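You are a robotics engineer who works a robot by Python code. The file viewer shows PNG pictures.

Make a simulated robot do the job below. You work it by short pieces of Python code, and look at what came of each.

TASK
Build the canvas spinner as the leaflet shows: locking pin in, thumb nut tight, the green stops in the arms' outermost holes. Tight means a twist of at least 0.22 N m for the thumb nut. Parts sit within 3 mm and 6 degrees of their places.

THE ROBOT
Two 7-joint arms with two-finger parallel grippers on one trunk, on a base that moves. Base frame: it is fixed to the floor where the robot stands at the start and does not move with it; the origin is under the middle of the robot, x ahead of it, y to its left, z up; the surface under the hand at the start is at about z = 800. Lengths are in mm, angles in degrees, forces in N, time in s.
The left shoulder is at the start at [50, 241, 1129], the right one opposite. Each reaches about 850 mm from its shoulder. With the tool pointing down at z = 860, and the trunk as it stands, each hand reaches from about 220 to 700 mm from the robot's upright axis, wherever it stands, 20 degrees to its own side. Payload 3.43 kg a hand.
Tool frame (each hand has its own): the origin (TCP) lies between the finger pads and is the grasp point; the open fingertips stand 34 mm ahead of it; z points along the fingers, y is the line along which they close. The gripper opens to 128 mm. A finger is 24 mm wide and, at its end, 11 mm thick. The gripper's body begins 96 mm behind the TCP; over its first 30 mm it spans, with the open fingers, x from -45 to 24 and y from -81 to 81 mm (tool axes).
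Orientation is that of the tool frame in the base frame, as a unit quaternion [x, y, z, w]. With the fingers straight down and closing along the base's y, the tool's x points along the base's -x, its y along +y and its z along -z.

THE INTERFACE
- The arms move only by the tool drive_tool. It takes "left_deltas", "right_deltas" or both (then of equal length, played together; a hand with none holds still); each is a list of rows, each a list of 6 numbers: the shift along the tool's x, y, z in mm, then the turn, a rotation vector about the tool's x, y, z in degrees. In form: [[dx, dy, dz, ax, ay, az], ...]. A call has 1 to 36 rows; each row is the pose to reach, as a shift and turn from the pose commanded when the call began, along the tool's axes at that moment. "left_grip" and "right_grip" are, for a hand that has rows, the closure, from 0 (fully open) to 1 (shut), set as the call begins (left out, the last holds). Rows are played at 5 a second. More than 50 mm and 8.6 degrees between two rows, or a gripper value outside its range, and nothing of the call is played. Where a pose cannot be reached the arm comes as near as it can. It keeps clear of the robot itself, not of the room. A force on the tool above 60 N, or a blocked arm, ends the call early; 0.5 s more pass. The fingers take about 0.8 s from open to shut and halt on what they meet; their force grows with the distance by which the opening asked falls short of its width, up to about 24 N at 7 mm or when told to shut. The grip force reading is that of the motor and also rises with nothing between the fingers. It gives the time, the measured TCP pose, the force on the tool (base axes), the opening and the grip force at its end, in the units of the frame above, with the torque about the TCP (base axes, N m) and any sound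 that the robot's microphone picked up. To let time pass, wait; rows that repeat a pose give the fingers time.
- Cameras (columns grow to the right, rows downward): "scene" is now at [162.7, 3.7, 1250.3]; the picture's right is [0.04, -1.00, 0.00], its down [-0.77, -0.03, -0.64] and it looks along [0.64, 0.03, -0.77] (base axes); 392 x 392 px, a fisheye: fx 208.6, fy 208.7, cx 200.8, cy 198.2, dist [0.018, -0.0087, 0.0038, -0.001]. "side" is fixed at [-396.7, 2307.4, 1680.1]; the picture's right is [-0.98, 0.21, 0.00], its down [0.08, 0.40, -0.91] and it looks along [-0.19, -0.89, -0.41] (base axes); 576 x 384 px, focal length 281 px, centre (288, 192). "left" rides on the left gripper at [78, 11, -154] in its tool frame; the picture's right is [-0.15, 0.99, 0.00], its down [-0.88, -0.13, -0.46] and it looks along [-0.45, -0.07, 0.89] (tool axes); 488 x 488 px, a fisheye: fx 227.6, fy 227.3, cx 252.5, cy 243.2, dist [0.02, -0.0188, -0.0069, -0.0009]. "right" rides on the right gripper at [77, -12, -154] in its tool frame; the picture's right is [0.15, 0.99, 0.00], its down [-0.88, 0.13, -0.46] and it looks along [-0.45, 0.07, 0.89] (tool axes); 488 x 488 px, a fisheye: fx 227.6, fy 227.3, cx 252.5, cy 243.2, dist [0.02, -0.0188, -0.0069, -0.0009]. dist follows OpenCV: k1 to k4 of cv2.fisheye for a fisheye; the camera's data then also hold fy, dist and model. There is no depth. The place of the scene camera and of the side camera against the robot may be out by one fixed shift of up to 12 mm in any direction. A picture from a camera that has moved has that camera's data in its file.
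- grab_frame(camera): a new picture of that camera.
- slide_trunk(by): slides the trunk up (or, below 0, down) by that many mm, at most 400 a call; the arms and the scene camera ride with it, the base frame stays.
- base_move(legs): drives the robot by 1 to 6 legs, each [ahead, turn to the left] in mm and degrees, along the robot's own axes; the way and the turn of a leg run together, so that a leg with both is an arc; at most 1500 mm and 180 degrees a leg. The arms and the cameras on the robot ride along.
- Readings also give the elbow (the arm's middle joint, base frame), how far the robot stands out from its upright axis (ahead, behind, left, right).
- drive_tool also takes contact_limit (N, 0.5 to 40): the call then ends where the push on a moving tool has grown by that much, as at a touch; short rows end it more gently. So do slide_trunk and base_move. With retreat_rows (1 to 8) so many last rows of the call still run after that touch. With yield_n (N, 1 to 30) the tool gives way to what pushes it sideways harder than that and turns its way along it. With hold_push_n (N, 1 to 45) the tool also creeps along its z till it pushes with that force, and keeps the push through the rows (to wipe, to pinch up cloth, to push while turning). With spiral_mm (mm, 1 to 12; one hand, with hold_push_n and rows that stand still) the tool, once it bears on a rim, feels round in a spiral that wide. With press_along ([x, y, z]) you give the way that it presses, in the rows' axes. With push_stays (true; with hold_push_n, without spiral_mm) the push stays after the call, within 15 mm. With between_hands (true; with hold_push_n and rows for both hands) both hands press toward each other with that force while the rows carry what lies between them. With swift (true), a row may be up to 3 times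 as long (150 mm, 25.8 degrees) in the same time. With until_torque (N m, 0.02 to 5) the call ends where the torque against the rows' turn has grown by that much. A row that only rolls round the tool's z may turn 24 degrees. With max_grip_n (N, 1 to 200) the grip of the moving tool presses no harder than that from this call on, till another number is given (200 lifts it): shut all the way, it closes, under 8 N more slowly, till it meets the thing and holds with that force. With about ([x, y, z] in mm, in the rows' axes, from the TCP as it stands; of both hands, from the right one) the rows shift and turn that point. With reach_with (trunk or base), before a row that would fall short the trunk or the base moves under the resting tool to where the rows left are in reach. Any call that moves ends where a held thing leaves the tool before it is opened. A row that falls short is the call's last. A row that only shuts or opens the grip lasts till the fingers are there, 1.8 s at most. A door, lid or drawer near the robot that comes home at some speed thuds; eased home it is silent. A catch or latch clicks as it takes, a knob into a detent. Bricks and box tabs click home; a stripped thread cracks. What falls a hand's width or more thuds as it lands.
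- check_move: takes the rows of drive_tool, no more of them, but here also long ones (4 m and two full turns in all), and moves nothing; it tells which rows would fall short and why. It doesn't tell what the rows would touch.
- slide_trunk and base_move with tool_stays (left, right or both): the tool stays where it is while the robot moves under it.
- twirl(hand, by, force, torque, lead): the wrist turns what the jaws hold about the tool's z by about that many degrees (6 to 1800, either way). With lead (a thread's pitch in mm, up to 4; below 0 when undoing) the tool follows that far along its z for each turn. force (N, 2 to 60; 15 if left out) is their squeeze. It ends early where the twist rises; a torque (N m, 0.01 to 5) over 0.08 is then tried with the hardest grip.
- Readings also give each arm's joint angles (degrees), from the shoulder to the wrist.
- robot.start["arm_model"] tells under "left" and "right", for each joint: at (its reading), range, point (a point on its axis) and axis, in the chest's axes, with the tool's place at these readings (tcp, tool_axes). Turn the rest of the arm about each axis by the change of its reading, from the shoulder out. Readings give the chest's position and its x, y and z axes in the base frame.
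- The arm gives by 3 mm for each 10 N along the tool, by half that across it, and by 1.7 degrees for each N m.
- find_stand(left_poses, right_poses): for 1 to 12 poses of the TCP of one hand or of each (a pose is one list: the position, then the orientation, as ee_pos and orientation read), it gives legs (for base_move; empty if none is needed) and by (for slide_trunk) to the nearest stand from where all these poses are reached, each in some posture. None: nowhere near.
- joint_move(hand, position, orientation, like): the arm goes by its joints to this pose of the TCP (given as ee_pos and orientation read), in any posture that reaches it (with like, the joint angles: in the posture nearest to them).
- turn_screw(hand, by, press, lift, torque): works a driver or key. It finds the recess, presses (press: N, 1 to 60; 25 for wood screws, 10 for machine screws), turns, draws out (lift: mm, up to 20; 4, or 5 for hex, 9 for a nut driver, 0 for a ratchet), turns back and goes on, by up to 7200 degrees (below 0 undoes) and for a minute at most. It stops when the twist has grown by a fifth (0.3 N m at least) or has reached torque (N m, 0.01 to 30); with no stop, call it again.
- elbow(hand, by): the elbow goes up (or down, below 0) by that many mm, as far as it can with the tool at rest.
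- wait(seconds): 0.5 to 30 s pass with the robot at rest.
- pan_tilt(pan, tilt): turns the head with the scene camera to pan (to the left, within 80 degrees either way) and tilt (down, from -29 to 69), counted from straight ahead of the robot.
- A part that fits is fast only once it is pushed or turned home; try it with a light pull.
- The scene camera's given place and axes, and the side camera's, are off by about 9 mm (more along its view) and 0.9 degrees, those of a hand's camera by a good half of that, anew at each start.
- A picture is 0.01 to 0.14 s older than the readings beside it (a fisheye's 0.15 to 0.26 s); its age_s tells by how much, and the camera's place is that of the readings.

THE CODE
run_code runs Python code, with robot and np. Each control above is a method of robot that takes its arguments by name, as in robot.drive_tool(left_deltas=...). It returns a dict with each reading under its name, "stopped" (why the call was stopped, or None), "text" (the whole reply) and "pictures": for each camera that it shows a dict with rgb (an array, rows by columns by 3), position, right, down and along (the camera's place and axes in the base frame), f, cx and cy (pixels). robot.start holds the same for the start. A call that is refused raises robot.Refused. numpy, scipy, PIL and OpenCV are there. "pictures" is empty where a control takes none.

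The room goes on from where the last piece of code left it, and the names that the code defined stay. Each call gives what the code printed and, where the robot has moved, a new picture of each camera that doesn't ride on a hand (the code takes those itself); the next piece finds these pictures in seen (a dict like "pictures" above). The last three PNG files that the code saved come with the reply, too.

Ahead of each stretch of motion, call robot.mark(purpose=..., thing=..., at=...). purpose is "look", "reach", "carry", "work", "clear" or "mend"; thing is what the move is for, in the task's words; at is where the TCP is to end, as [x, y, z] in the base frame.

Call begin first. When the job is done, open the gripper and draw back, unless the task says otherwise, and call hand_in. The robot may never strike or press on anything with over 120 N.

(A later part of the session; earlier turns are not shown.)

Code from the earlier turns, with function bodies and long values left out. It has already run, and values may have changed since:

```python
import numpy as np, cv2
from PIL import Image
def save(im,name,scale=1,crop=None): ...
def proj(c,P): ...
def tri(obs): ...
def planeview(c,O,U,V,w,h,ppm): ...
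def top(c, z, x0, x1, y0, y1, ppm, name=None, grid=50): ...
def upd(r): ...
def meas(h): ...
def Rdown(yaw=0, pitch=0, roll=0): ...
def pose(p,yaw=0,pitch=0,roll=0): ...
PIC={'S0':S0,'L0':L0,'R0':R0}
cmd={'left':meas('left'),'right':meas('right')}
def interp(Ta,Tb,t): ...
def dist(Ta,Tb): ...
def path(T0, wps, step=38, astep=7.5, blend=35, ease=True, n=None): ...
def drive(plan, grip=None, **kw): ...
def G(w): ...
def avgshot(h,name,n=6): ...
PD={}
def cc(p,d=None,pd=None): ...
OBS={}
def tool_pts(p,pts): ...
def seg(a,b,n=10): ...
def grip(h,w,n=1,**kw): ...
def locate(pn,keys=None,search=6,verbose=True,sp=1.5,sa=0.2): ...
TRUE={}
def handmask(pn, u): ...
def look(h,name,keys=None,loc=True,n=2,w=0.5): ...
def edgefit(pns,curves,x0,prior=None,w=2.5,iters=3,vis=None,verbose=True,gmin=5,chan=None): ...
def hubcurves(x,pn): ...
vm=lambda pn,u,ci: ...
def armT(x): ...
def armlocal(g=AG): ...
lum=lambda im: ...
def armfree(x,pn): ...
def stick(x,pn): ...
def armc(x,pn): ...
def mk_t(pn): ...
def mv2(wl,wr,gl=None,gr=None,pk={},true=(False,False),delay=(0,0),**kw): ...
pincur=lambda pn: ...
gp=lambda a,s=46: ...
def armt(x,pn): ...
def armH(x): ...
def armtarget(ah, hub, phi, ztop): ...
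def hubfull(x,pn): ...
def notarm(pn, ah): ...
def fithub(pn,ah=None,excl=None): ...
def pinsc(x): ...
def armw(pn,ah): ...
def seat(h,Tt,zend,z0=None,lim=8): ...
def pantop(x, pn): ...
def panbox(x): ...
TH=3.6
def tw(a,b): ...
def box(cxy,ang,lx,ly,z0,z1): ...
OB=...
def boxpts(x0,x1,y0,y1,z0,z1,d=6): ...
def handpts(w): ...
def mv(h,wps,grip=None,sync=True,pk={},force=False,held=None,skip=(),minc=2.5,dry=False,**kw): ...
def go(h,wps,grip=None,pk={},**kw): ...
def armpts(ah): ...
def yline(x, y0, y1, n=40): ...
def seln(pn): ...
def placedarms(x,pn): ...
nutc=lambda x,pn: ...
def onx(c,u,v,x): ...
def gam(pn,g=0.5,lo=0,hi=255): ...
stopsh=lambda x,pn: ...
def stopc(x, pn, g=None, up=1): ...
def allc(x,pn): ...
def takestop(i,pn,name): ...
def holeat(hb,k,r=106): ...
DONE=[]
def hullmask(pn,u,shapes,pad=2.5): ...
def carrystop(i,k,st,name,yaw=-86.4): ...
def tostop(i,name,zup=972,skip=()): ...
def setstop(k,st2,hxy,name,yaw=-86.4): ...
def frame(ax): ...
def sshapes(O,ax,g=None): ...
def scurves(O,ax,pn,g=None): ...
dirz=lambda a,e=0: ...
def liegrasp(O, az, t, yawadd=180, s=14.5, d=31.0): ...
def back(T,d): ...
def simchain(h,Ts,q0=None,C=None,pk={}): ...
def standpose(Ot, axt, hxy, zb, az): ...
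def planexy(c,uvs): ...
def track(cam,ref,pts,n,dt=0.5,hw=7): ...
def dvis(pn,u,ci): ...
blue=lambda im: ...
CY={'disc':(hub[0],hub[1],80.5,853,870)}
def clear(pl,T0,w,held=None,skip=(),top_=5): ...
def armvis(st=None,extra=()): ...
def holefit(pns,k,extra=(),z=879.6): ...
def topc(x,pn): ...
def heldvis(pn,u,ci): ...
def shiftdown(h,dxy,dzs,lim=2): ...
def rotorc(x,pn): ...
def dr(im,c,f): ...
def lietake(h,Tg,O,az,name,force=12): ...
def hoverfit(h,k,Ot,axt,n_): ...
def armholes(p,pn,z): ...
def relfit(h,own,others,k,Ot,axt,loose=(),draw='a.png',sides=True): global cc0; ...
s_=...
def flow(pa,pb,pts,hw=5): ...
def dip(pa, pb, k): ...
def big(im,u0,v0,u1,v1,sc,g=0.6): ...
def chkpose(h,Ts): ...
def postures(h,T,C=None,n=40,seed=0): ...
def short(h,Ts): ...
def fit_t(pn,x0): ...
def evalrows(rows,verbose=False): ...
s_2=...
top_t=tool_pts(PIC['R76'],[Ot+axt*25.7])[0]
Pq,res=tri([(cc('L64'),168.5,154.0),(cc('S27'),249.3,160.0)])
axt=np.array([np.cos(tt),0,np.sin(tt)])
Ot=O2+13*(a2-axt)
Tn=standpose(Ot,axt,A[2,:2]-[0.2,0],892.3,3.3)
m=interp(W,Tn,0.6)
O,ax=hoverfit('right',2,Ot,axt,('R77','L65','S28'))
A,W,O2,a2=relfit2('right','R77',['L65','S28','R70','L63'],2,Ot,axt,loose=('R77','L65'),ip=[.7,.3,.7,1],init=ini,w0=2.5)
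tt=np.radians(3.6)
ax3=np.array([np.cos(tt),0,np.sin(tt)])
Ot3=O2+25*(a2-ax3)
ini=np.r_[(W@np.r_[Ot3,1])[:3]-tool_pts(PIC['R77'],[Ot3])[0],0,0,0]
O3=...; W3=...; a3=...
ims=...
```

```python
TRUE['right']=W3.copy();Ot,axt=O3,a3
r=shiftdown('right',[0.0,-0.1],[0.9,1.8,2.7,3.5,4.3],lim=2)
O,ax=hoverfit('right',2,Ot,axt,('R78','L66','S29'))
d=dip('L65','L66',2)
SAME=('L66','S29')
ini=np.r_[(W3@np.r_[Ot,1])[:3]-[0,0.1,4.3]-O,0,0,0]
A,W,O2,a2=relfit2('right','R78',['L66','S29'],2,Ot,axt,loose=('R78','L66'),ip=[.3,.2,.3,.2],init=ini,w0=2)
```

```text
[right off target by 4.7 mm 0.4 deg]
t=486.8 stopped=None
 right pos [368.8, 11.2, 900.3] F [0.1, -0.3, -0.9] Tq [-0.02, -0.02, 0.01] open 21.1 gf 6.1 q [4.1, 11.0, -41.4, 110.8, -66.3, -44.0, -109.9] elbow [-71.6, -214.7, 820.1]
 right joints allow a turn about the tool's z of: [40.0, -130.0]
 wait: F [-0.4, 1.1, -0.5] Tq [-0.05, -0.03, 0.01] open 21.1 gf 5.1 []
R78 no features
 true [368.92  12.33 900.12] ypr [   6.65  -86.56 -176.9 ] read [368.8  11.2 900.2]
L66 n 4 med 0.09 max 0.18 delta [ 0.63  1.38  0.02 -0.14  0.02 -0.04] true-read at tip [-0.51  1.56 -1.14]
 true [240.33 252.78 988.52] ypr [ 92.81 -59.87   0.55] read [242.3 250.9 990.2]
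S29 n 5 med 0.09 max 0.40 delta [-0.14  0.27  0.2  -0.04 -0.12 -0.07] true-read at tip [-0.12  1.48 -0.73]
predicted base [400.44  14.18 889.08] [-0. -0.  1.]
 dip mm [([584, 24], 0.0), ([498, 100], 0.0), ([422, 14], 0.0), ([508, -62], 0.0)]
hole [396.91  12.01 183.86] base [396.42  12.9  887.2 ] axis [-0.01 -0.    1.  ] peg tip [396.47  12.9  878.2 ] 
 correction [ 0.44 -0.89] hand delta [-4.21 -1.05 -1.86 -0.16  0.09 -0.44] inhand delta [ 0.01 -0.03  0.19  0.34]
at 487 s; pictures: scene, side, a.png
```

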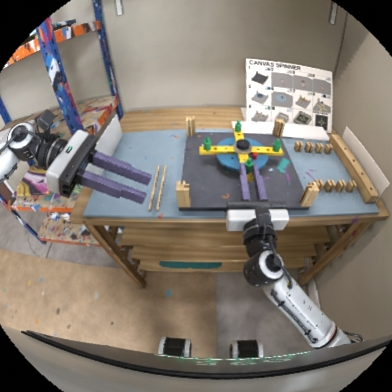

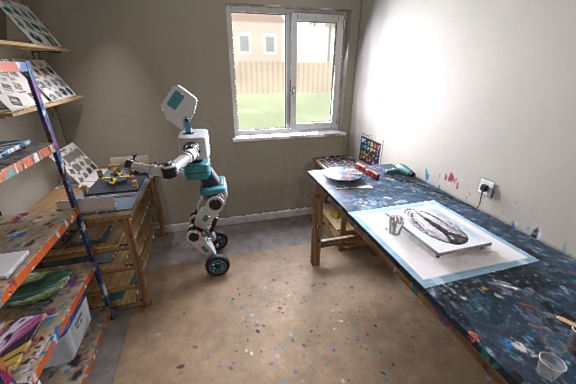

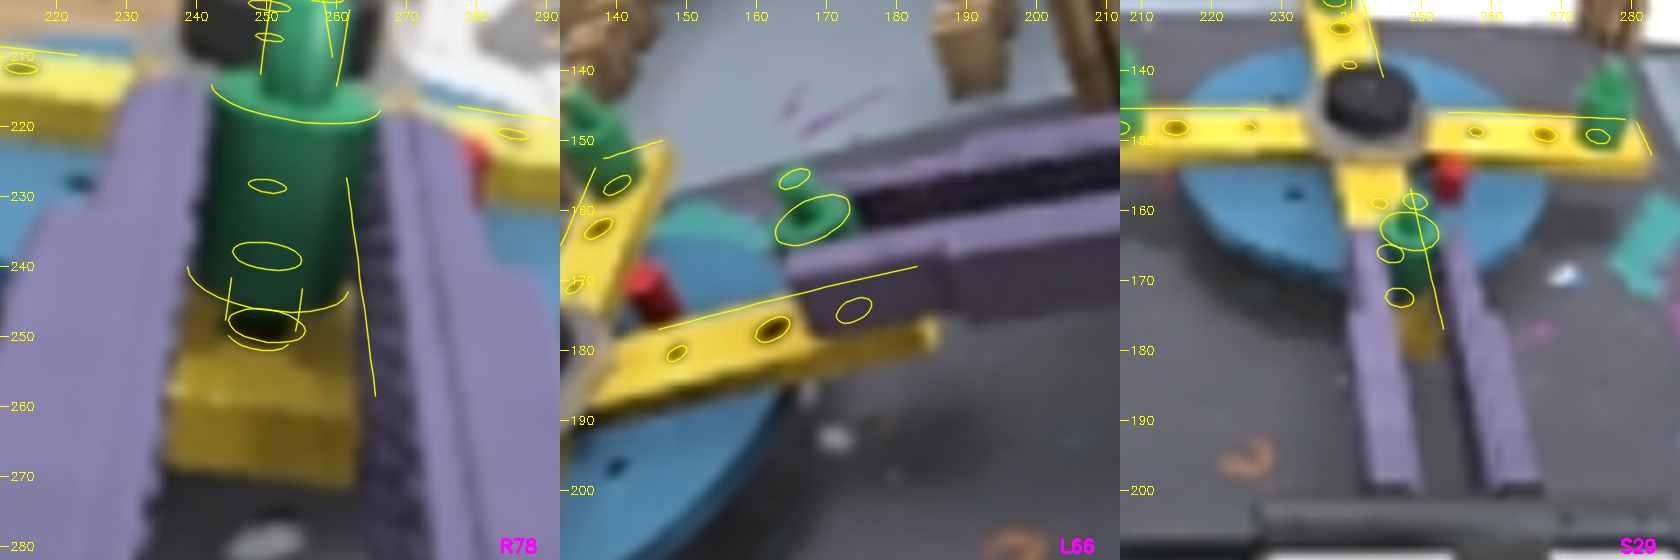

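```python
TRUE['right']=W.copy()
r=shiftdown('right',[0.1,-0.2],[0.8,1.6,2.4],lim=2)
r=robot.wait(seconds=0.5);upd(r);look('left','L67',w=0,n=4);d=dip('L65','L67',2)
if d.max()<0.5:
    TRUE['right']=meas('right');r=shiftdown('right',[0,0],[0.8,1.6,2.3],lim=2)
    O,ax=hoverfit('right',2,Ot,axt,('R79','L68','S30'));d=dip('L65','L68',2)
    SAME=('L68','S30')
    ini=np.r_[(W@np.r_[Ot,1])[:3]-[0,0.2,4.7]-O,0,0,0]
    A,W2,O2,a2=relfit2('right','R79',['L68','S30'],2,Ot,axt,loose=('R79','L68'),ip=[.3,.2,.3,.2],init=ini,w0=2)
```

```text
[right off target by 4.2 mm 0.5 deg]
t=488.2 stopped=None
 right pos [369.0, 10.6, 896.3] F [0.9, 0.5, 0.3] Tq [0.01, 0.0, -0.04] open 21.1 gf 6.1 q [3.9, 11.1, -41.4, 110.4, -66.9, -43.8, -109.2] elbow [-72.2, -213.7, 820.0]
 right joints allow a turn about the tool's z of: [40.0, -130.0]
L67 n 4 med 0.08 max 0.18 delta [ 0.7   1.35  0.   -0.14  0.02 -0.04] true-read at tip [-0.59  1.54 -1.12]
 true [240.26 252.76 988.54] ypr [ 92.82 -59.87   0.56] read [242.3 250.9 990.2]
 dip mm [([584, 24], 0.0), ([498, 100], 0.0), ([422, 14], -0.2), ([508, -62], 0.0)]
t=489.5 stopped=None
 right pos [368.5, 11.0, 896.4] F [0.2, 0.2, 0.3] Tq [0.0, 0.02, 0.01] open 21.1 gf 6.0 q [3.8, 11.1, -41.4, 110.1, -67.3, -43.7, -108.7] elbow [-72.2, -213.7, 820.0]
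 right joints allow a turn about the tool's z of: [40.0, -130.0]
 wait: F [-1.3, -0.9, 0.2] Tq [0.01, 0.02, 0.01] open 21.1 gf 6.3 []
R79 no features
 true [368.14  12.9  895.57] ypr [   7.04  -86.55 -176.61] read [368.5  11.  896.3]
L68 n 4 med 0.09 max 0.17 delta [ 0.56  1.41  0.06 -0.14  0.03 -0.03] true-read at tip [-0.45  1.57 -1.19]
 true [240.39 252.79 988.47] ypr [ 92.81 -59.86   0.55] read [242.3 250.9 990.2]
S30 n 4 med 0.24 max 0.57 delta [-0.12  0.29  0.42 -0.03 -0.11 -0.1 ] true-read at tip [ 0.26  1.42 -0.84]
predicted base [399.66  14.8  884.53] [-0. -0.  1.]
 dip mm [([584, 24], 0.0), ([498, 100], 0.0), ([422, 14], -0.2), ([508, -62], 0.0)]
Traceback (most recent call last):
  File "code180", line 9, in <module>
    A,W2,O2,a2=relfit2('right','R79',['L68','S30'],2,Ot,axt,loose=('R79','L68'),ip=[.3,.2,.3,.2],init=ini,w0=2)
               ~~~~~~~^^^^^^^^^^^^^^^^^^^^^^^^^^^^^^^^^^^^^^^^^^^^^^^^^^^^^^^^^^^^^^^^^^^^^^^^^^^^^^^^^^^^^^^^^
  File "code51", line 24, in edgefit
    s=least_squares(f,x,x_scale='jac');x=s.x;w=max(1.5,w*0.7)
  File "code51", line 21, in f
    for pn,ci,ok,tg,nr,wt in D: r.append(rob((((proj(cs[pn],cv[pn][ci])-tg)*nr).sum(1)*wt)[ok]/0.25))
                                                ~~~~~~~~~~~~~~~~~~~~~~~^~~
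ValueError: operands could not be broadcast together with shapes (16,2) (21,2)
at 490 s; pictures: scene, side
```

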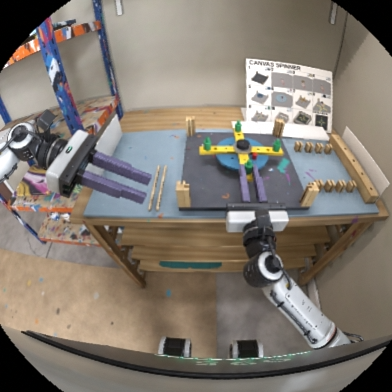

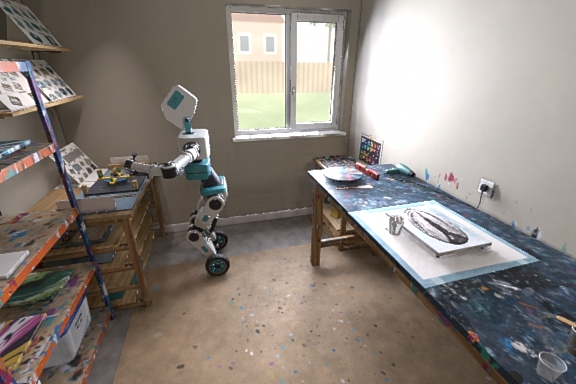

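```python
ims=[cv2.resize((np.clip(PIC[p]['rgb'][195:280,225:280]/170.,0,1)**0.7*255).astype(np.uint8),None,fx=10,fy=10,interpolation=cv2.INTER_CUBIC) for p in('R77','R78','R79')]
Image.fromarray(np.hstack(ims)).save('a.png')
```

```text
at 490 s; pictures: a.png
```

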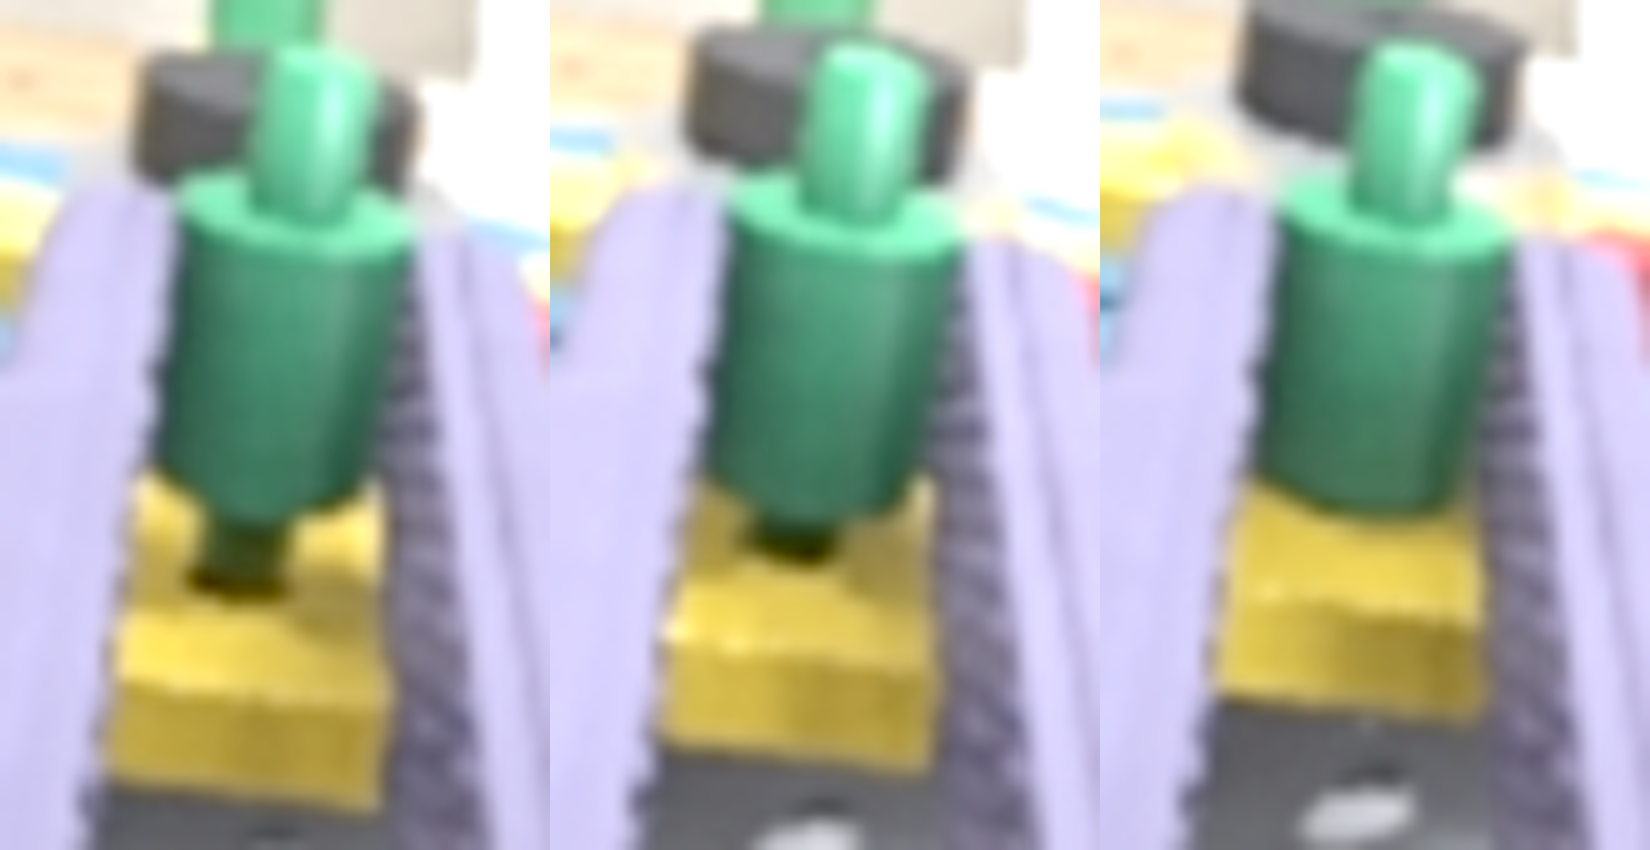

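```python
robot.mark(purpose='clear',thing='green stop',at=[300,8,925])
grip('right',38)
DONE.append(2);CY['pstop2']=(396.7,12.8,11,880,920)
T0=meas('right');A1=T0.copy();A1[:3,3]+=[-28,-1.5,4];A2=T0.copy();A2[:3,3]+=[-65,-4,35]
cmd['right']=T0.copy();r=drive({'right':path(T0,[A1,A2],blend=15,step=22)})
look('right','R80',n=5);look('left','L69',w=0,n=5);avgshot('scene','S31',5);locate('S31')
print(dip('L65','L69',2))
s=edgefit(['L69','S31'],lambda x,p:stopc(x,p),[396.7,12.8,879.8,0,0],prior=np.array([1,1,3,2,2]),w=2,iters=4,vis=vm,gmin=3)
save(PIC['L69'],'a.png',7,(70,130,210,255));save(PIC['R80'],'b.png',5,(150,170,350,290))
```

```text
t=490.8 stopped=None
 right pos [368.5, 11.0, 896.4] F [0.2, 0.2, -0.1] Tq [0.03, 0.01, 0.02] open 38.3 gf 0.1 q [3.8, 11.1, -41.5, 110.1, -67.2, -43.7, -109.0] elbow [-72.2, -213.7, 820.0]
 right joints allow a turn about the tool's z of: [40.0, -130.0]
t=492.2 stopped=None
 right pos [302.0, 6.8, 930.0] F [0.3, 0.4, 0.6] Tq [-0.01, 0.02, 0.02] open 38.3 gf 0.0 q [-4.0, 13.4, -45.0, 125.0, -67.0, -49.4, -117.3] elbow [-115.5, -225.5, 820.7]
 right joints allow a turn about the tool's z of: [0.0, -110.0]
 wait: F [1.1, 0.0, -0.5] Tq [0.01, 0.01, -0.02] open 38.3 gf 0.0 []
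R80 no features
 true [303.39   7.31 930.14] ypr [  2.56 -86.69 179.04] read [302.3   6.9 929.7]
L69 n 4 med 0.08 max 0.18 delta [ 0.85  1.37 -0.06 -0.15  0.02 -0.05] true-read at tip [-0.73  1.63 -1.12]
 true [240.1  252.74 988.65] ypr [ 92.83 -59.86   0.57] read [242.3 250.8 990.2]
S31 n 5 med 0.17 max 0.63 delta [-0.11  0.26  0.49 -0.04 -0.1  -0.07] true-read at tip [ 0.19  1.31 -0.98]
 dip mm [([584, 24], 0.0), ([498, 100], 0.0), ([422, 14], 0.0), ([508, -62], 0.0)]
[0.   0.   0.03 0.  ]
fit [397.11  12.25 880.54  -1.8   -2.95] n 138 med res 0.19 px
at 493 s; pictures: scene, side, a.png, b.png
```

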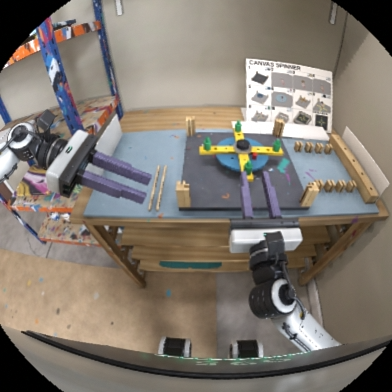

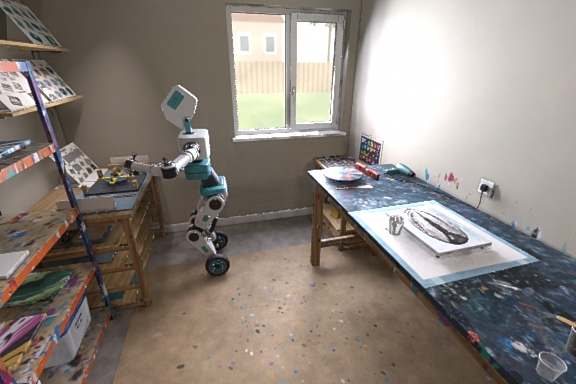

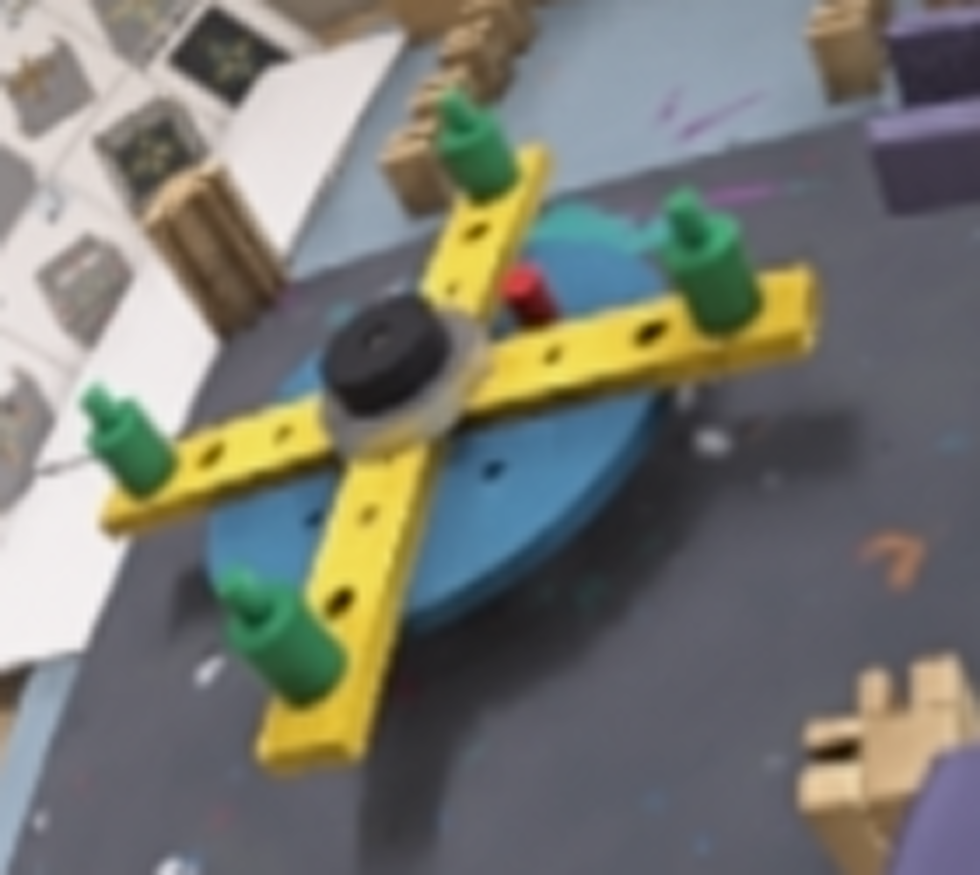

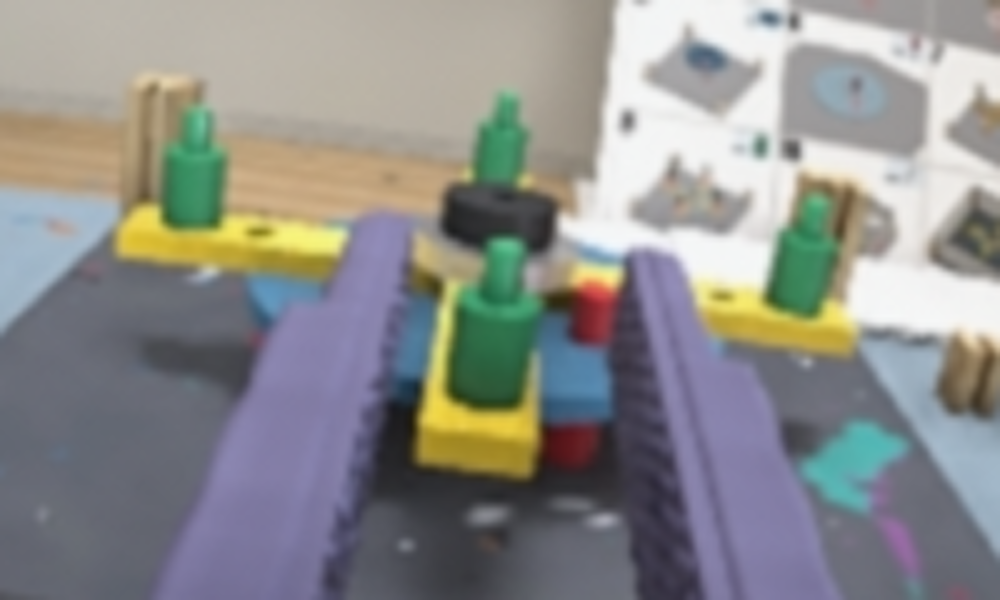

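```python
posts={k:OB[k][0][:2,3].copy() for k in OB if k.startswith('post')};print(posts)
good=[p for p in PIC if p[0] in 'LR' and p[1:].isdigit() and p in PD and sum(1 for k in OBS if k[1]==p)>=8]
BEST={}
for k,xy in posts.items():
    sc=[]
    for p in good:
        c=cc(p);P=np.array([[xy[0]+a,xy[1]+b,893] for a in(-18,18) for b in(-18,18)]);u=proj(c,P)
        if not handmask(p,u).all() or (u<8).any() or (u>480).any(): continue
        area=abs(cv2.contourArea(u[[0,1,3,2]].astype(np.float32)));sc.append((area,p))
    sc.sort(reverse=True);BEST[k]=[p for _,p in sc[:8]];print(k,[(p,int(a)) for a,p in sc[:8]])
ims=[]
for k,xy in posts.items():
    ims.append(np.hstack([cv2.putText(top(cc(p),893,xy[0]-25,xy[0]+25,xy[1]-25,xy[1]+25,7,None,10),p,(290,340),0,0.6,(255,0,255),2) for p in (BEST[k]*5)[:5]]))
Image.fromarray(np.vstack(ims)).save('a.png')
```

```text
{'post+1+1': array([656.61, 193.63]), 'post+1-1': array([ 677.33, -135.71]), 'post-1+1': array([327.27, 172.91]), 'post-1-1': array([ 347.99, -156.43])}
post+1+1 [('L10', 2289), ('L9', 2268), ('L11', 2242), ('L12', 2225), ('L8', 2118), ('R44', 1355), ('R43', 1147), ('R19', 887)]
post+1-1 [('L40', 852), ('L39', 806), ('R2', 645), ('R9', 583), ('R8', 581), ('R53', 541), ('R52', 540), ('R51', 509)]
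post-1+1 [('L34', 4015), ('L33', 3478), ('L32', 3445), ('L31', 2864), ('L28', 2861), ('L30', 2860), ('L29', 2860), ('R48', 1473)]
post-1-1 [('R29', 1373), ('L39', 969), ('R23', 964), ('R22', 920), ('R59', 714), ('R56', 713), ('R55', 713), ('R57', 713)]
at 493 s; pictures: a.png
```

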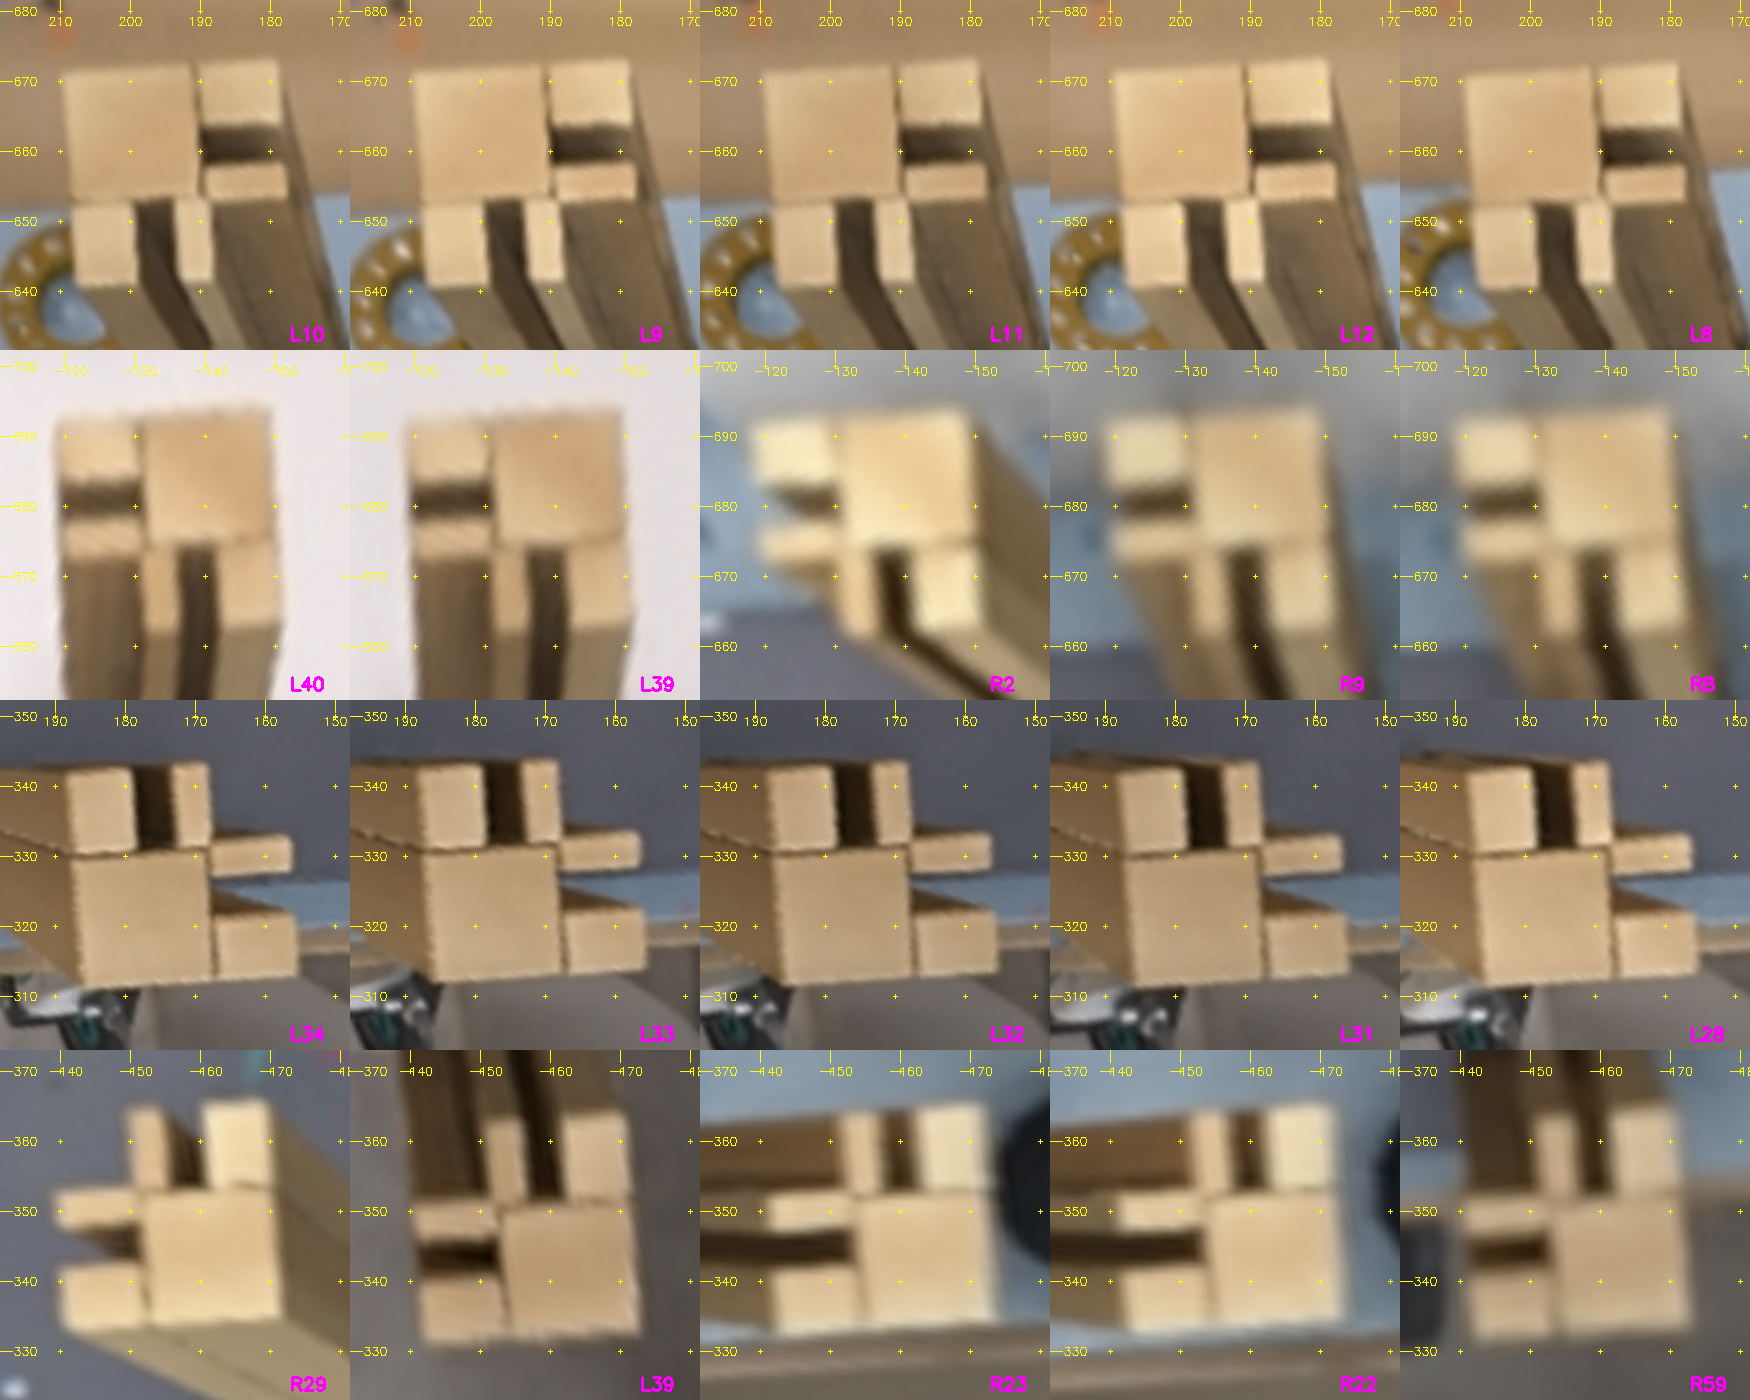

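```python
import inspect
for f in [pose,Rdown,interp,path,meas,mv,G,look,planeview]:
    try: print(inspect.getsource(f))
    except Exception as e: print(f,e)
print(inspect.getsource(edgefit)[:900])
avgshot('scene','S32');save(PIC['S32'],'s.png',2.5)
p=robot.grab_frame(camera='side')['pictures']['side'];save(p,'d.png',2)
```

```text
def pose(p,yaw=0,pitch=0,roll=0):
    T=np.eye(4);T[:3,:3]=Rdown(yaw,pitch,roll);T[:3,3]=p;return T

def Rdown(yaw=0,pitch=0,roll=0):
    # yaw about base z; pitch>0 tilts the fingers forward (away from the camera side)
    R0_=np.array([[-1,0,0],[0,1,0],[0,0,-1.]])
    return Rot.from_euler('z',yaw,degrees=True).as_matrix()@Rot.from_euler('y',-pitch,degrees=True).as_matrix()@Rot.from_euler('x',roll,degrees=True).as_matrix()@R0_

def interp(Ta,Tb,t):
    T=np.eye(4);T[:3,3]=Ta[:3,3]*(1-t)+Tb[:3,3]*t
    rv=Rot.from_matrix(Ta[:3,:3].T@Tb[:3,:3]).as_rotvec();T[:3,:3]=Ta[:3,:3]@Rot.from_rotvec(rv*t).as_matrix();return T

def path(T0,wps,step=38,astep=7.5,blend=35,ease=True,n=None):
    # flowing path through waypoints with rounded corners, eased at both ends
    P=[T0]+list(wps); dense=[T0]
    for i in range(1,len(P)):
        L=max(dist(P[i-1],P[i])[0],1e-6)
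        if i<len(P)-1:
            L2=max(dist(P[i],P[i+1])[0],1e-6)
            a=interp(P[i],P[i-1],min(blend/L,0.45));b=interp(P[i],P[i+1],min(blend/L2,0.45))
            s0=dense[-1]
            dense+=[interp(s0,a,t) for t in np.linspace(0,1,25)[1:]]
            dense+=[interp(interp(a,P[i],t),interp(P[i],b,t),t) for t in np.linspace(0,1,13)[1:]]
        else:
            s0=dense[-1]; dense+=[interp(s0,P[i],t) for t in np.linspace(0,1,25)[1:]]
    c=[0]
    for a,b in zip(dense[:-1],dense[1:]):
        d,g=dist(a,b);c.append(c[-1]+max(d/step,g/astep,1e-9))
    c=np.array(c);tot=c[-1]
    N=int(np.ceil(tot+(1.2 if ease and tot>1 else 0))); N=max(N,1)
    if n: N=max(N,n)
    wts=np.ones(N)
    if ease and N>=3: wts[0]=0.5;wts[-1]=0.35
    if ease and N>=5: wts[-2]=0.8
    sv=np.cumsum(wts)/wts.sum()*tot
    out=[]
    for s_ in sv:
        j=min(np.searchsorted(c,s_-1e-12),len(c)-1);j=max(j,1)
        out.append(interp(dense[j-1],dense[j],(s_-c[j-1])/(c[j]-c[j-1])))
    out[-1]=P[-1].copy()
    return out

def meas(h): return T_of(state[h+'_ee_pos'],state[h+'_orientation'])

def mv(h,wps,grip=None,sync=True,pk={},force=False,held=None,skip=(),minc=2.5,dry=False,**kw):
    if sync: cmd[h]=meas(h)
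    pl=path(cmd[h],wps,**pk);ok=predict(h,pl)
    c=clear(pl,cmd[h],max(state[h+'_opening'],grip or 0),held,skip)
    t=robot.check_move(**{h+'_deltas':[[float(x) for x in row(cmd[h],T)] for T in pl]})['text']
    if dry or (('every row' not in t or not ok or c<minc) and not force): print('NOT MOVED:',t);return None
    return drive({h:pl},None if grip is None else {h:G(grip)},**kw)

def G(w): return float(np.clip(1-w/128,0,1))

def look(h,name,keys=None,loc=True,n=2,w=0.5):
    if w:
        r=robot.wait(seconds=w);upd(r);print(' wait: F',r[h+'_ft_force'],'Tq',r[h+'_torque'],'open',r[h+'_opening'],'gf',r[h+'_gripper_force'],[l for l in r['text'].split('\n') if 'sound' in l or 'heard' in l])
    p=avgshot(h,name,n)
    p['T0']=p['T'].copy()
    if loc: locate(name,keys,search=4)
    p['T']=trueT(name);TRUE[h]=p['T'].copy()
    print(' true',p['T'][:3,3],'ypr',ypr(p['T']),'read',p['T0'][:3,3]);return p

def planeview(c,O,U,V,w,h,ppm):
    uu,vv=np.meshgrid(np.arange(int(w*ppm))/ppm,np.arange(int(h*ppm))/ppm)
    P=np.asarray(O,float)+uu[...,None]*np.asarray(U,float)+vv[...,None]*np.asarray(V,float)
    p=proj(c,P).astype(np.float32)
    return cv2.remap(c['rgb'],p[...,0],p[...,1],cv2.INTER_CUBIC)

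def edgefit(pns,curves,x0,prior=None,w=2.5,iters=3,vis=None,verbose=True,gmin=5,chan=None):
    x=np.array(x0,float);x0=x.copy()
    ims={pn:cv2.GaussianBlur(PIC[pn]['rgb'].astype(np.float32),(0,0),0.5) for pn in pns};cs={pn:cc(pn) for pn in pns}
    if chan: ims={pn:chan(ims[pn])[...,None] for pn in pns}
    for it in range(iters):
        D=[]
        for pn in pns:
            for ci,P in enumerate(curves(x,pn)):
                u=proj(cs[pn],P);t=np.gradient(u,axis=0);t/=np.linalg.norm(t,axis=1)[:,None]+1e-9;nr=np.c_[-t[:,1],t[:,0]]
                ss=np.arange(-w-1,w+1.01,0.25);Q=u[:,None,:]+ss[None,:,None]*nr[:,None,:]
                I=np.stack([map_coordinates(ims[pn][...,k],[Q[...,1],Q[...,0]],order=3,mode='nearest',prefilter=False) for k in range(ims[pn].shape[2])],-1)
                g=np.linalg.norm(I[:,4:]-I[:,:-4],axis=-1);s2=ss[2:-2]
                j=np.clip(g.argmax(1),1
at 493 s; pictures: s.png, d.png
```

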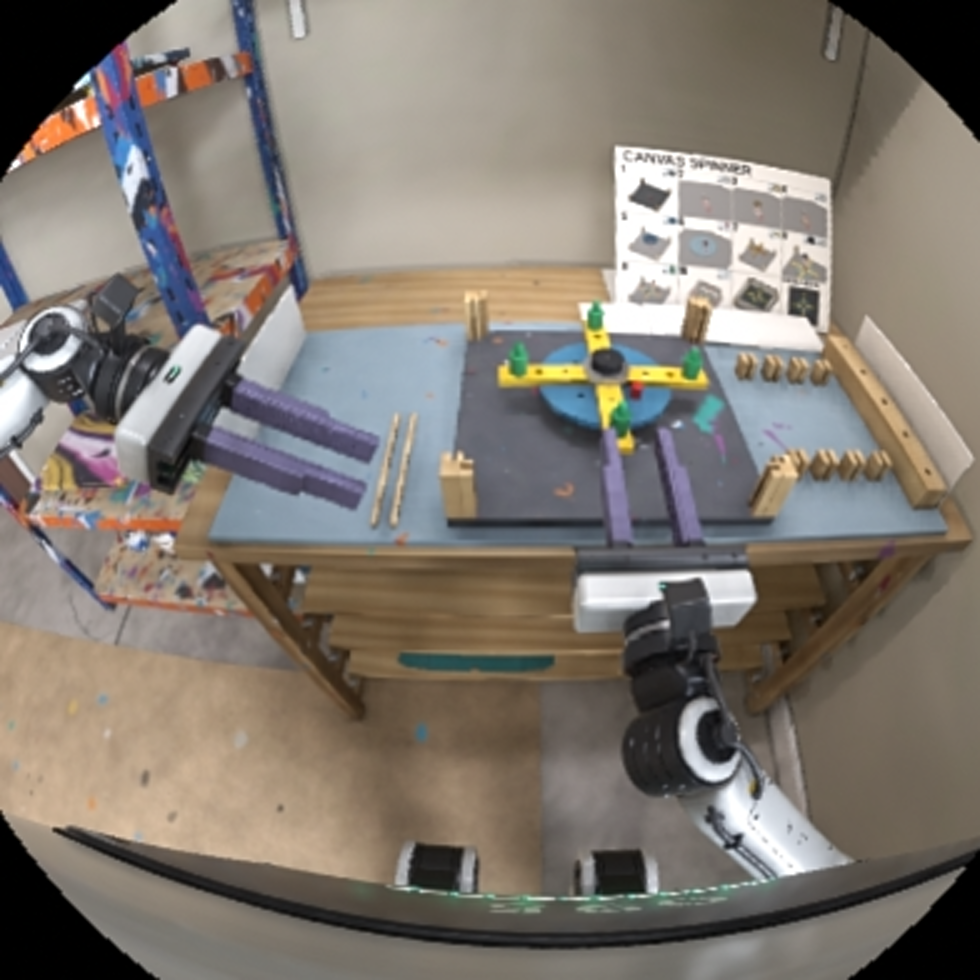

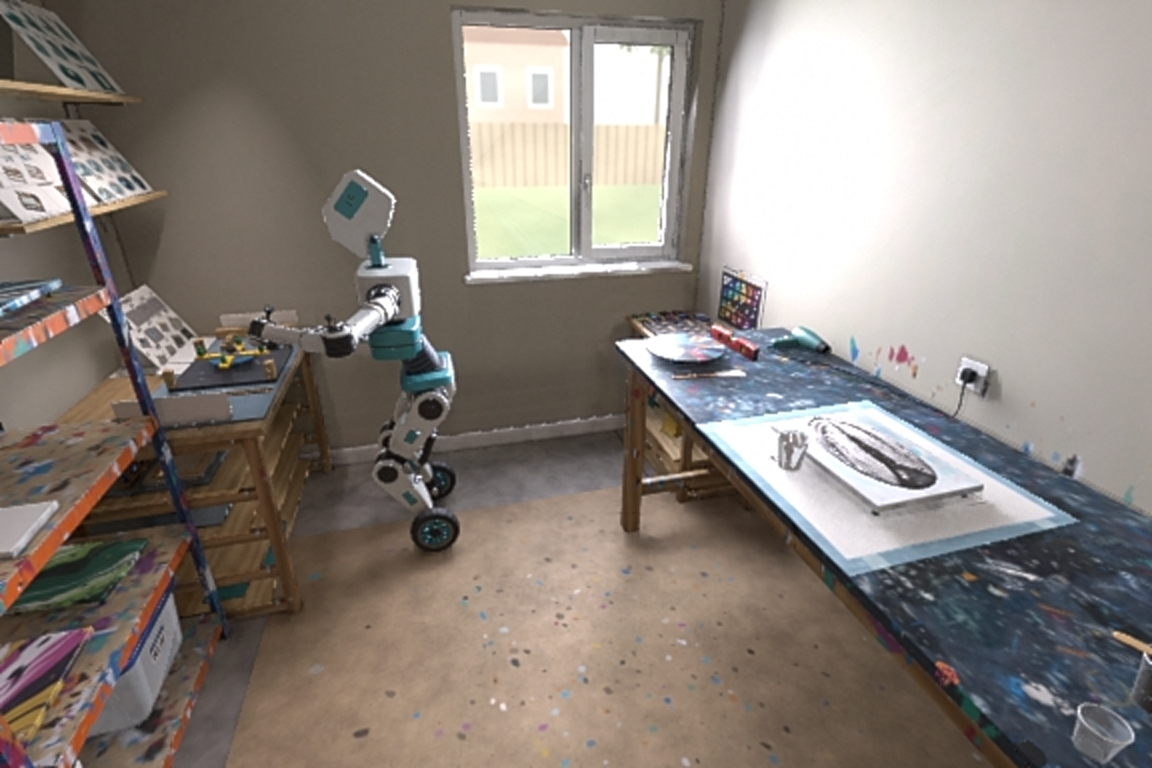

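```python
def tv(c,z,ctr,half,ppm):
    # rectified in the table's axes; up = table x, left = table y
    t=np.radians(TH);ex=np.array([np.cos(t),np.sin(t),0]);ey=np.array([-np.sin(t),np.cos(t),0])
    O=np.r_[tw(*ctr),z]+half*ex+half*ey
    im=planeview(c,O,-ey,-ex,2*half,2*half,ppm).copy()
    for a in np.arange(np.ceil((ctr[0]-half)/10)*10,ctr[0]+half,10):
        v=int(round((ctr[0]+half-a)*ppm));cv2.putText(im,str(int(a)),(2,v+4),0,0.4,(255,255,0),1)
        for b in np.arange(np.ceil((ctr[1]-half)/10)*10,ctr[1]+half,10):
            u=int(round((ctr[1]+half-b)*ppm));cv2.drawMarker(im,(u,v),(0,255,255),cv2.MARKER_CROSS,5,1)
            if a==np.ceil((ctr[0]-half)/10)*10: cv2.putText(im,str(int(b)),(u-14,12),0,0.4,(255,255,0),1)
    return im
rows_=[]
for k,sg in (('post+1+1',(1,1)),('post+1-1',(1,-1)),('post-1+1',(-1,1)),('post-1-1',(-1,-1))):
    ims=[]
    for pn in BEST[k][:4]:
        im=tv(cc(pn),893,(165*sg[0],165*sg[1]),25,7);cv2.putText(im,pn,(290,340),0,0.6,(255,0,255),2);ims.append(im)
        print(k,pn,cc(pn)['position'].round(), 'located' if pn in PD else '')
    rows_.append(np.hstack(ims))
Image.fromarray(np.vstack(rows_)).save('a.png');print(TH)
```

```text
post+1+1 L10 [ 561.  151. 1002.] located
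post+1+1 L9 [ 560.  152. 1002.] located
post+1+1 L11 [ 561.  151. 1005.] located
post+1+1 L12 [ 560.  151. 1006.] located
post+1-1 L40 [ 501. -123. 1063.] located
post+1-1 L39 [ 499. -126. 1078.] located
post+1-1 R2 [ 573. -262. 1156.] located
post+1-1 R9 [ 529. -186. 1183.] located
post-1+1 L34 [ 343.  228. 1006.] located
post-1+1 L33 [ 345.  238. 1009.] located
post-1+1 L32 [ 345.  238. 1010.] located
post-1+1 L31 [ 348.  238. 1026.] located
post-1-1 R29 [ 275. -266. 1042.] located
post-1-1 L39 [ 499. -126. 1078.] located
post-1-1 R23 [ 352.    3. 1069.] located
post-1-1 R22 [ 350.    2. 1084.] located
3.6
at 493 s; pictures: a.png
```

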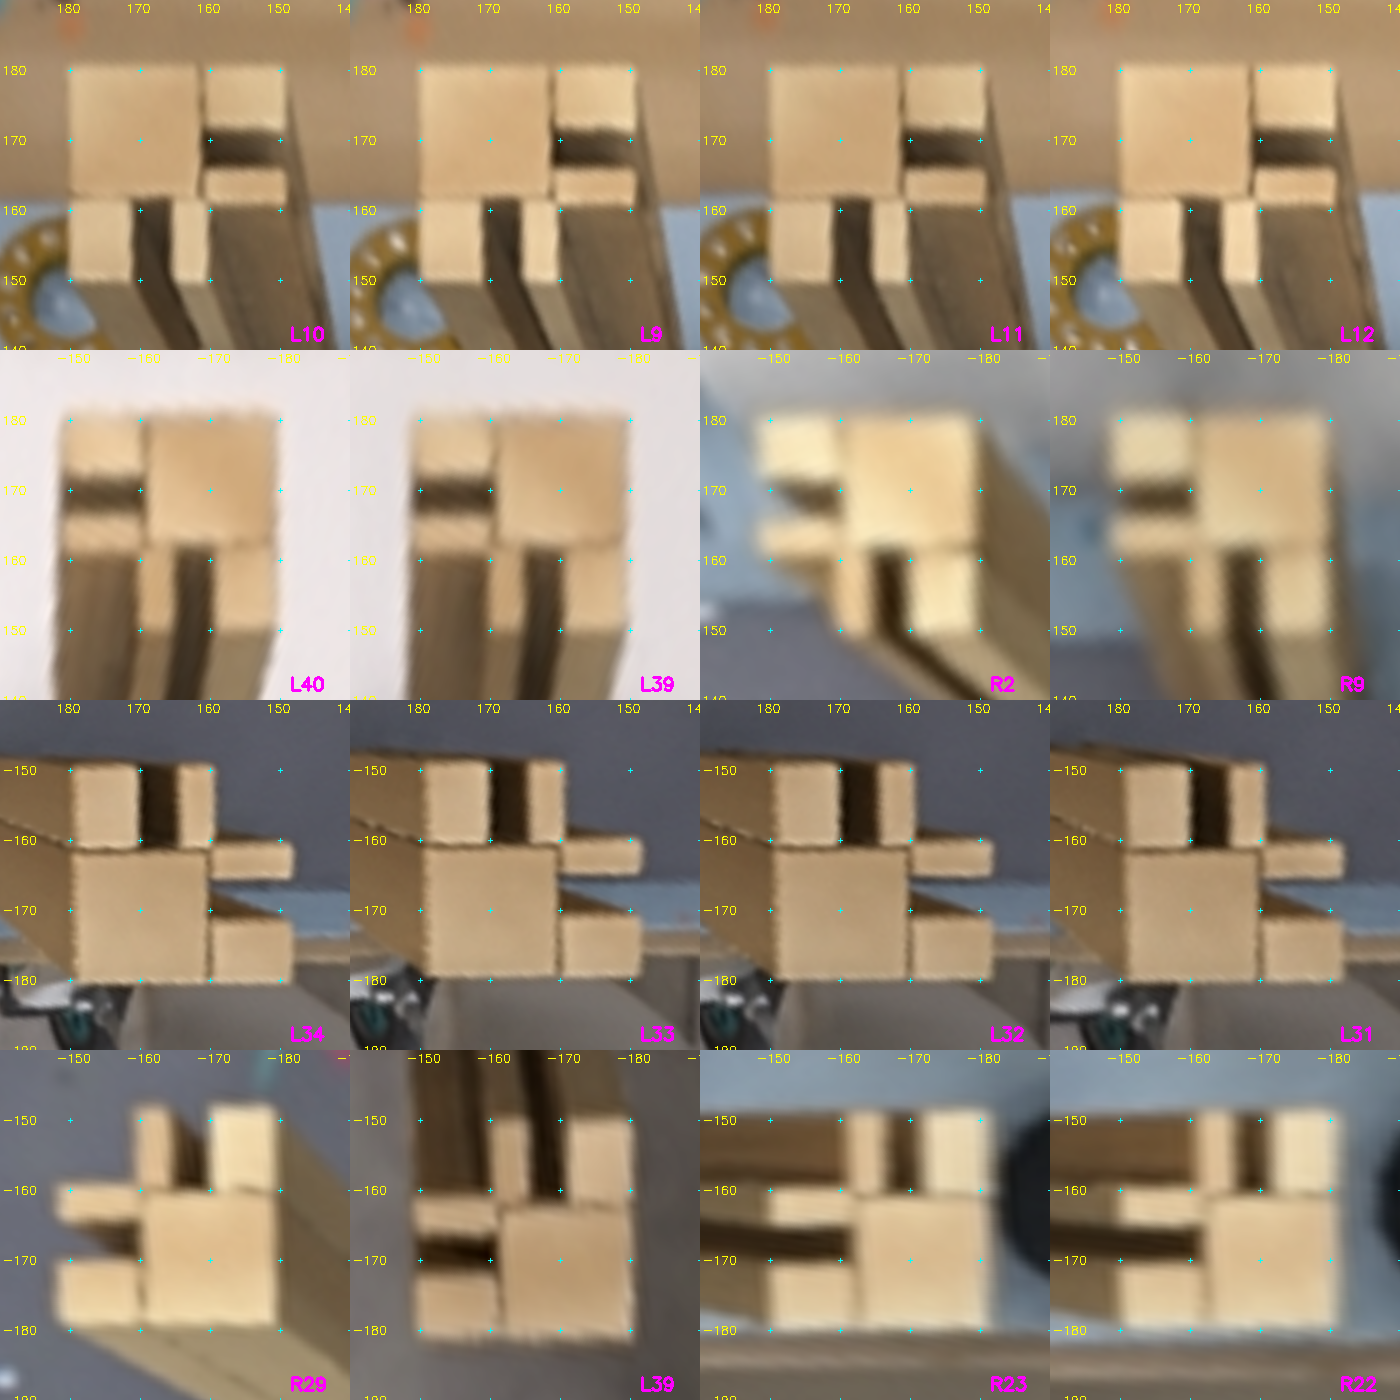

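```python
def postcurves(x,sg,sw=2.8,sc_=168.0):
    # x: da, db, ztop
    L=[((180,151),(180,178)),((151,180),(178,180)),((149,172),(149,178)),((172,149),(178,149)),
       ((151,sc_+sw),(159,sc_+sw)),((151,sc_-sw),(159,sc_-sw)),((sc_+sw,151),(sc_+sw,159)),((sc_-sw,151),(sc_-sw,159))]
    out=[]
    for a,b in L:
        A=np.r_[tw(a[0]*sg[0]+x[0],a[1]*sg[1]+x[1]),x[2]];B=np.r_[tw(b[0]*sg[0]+x[0],b[1]*sg[1]+x[1]),x[2]]
        out.append(seg(A,B,max(6,int(np.linalg.norm(A-B)/1.5))))
    return out
PF={}
allp=[k for k in PIC if k in PD and k[0] in 'LR' and not k.endswith('t')]
for k,sg in (('post+1+1',(1,1)),('post+1-1',(1,-1)),('post-1+1',(-1,1)),('post-1-1',(-1,-1))):
    P=np.r_[tw(168*sg[0],168*sg[1]),893];cand=[]
    for pn in allp:
        c=cc(pn);v=c['position']-P;d=np.linalg.norm(v);u=proj(c,P)
        if d<300 and v[2]/d>0.6 and (P-c['position'])@c['along']>0.3*d and handmask(pn,u)[0]: cand.append((d,pn))
    pns=[p for _,p in sorted(cand)][:30]
    x=edgefit(pns,lambda x,pn:postcurves(x,sg),[0,0,893],np.array([2,2,2.]),w=1.5,vis=vm,chan=lum,verbose=False);PF[sg]=x;print(k,x,pns)
    for pn in pns[:30:2]:
        y=edgefit([pn],lambda y,pn:postcurves([y[0],y[1],892.5],sg),x[:2],np.array([2,2.]),w=1.5,vis=vm,chan=lum,verbose=False);print('   ',pn,y,(cc(pn)['position']-P).round())
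```

```text
Traceback (most recent call last):
  File "code189", line 18, in <module>
    x=edgefit(pns,lambda x,pn:postcurves(x,sg),[0,0,893],np.array([2,2,2.]),w=1.5,vis=vm,chan=lum,verbose=False);PF[sg]=x;print(k,x,pns)
  File "code51", line 24, in edgefit
    s=least_squares(f,x,x_scale='jac');x=s.x;w=max(1.5,w*0.7)
  File "code51", line 21, in f
    for pn,ci,ok,tg,nr,wt in D: r.append(rob((((proj(cs[pn],cv[pn][ci])-tg)*nr).sum(1)*wt)[ok]/0.25))
                                                ~~~~~~~~~~~~~~~~~~~~~~~^~~
ValueError: operands could not be broadcast together with shapes (17,2) (18,2)
at 493 s; pictures: none, as the robot has not moved
```

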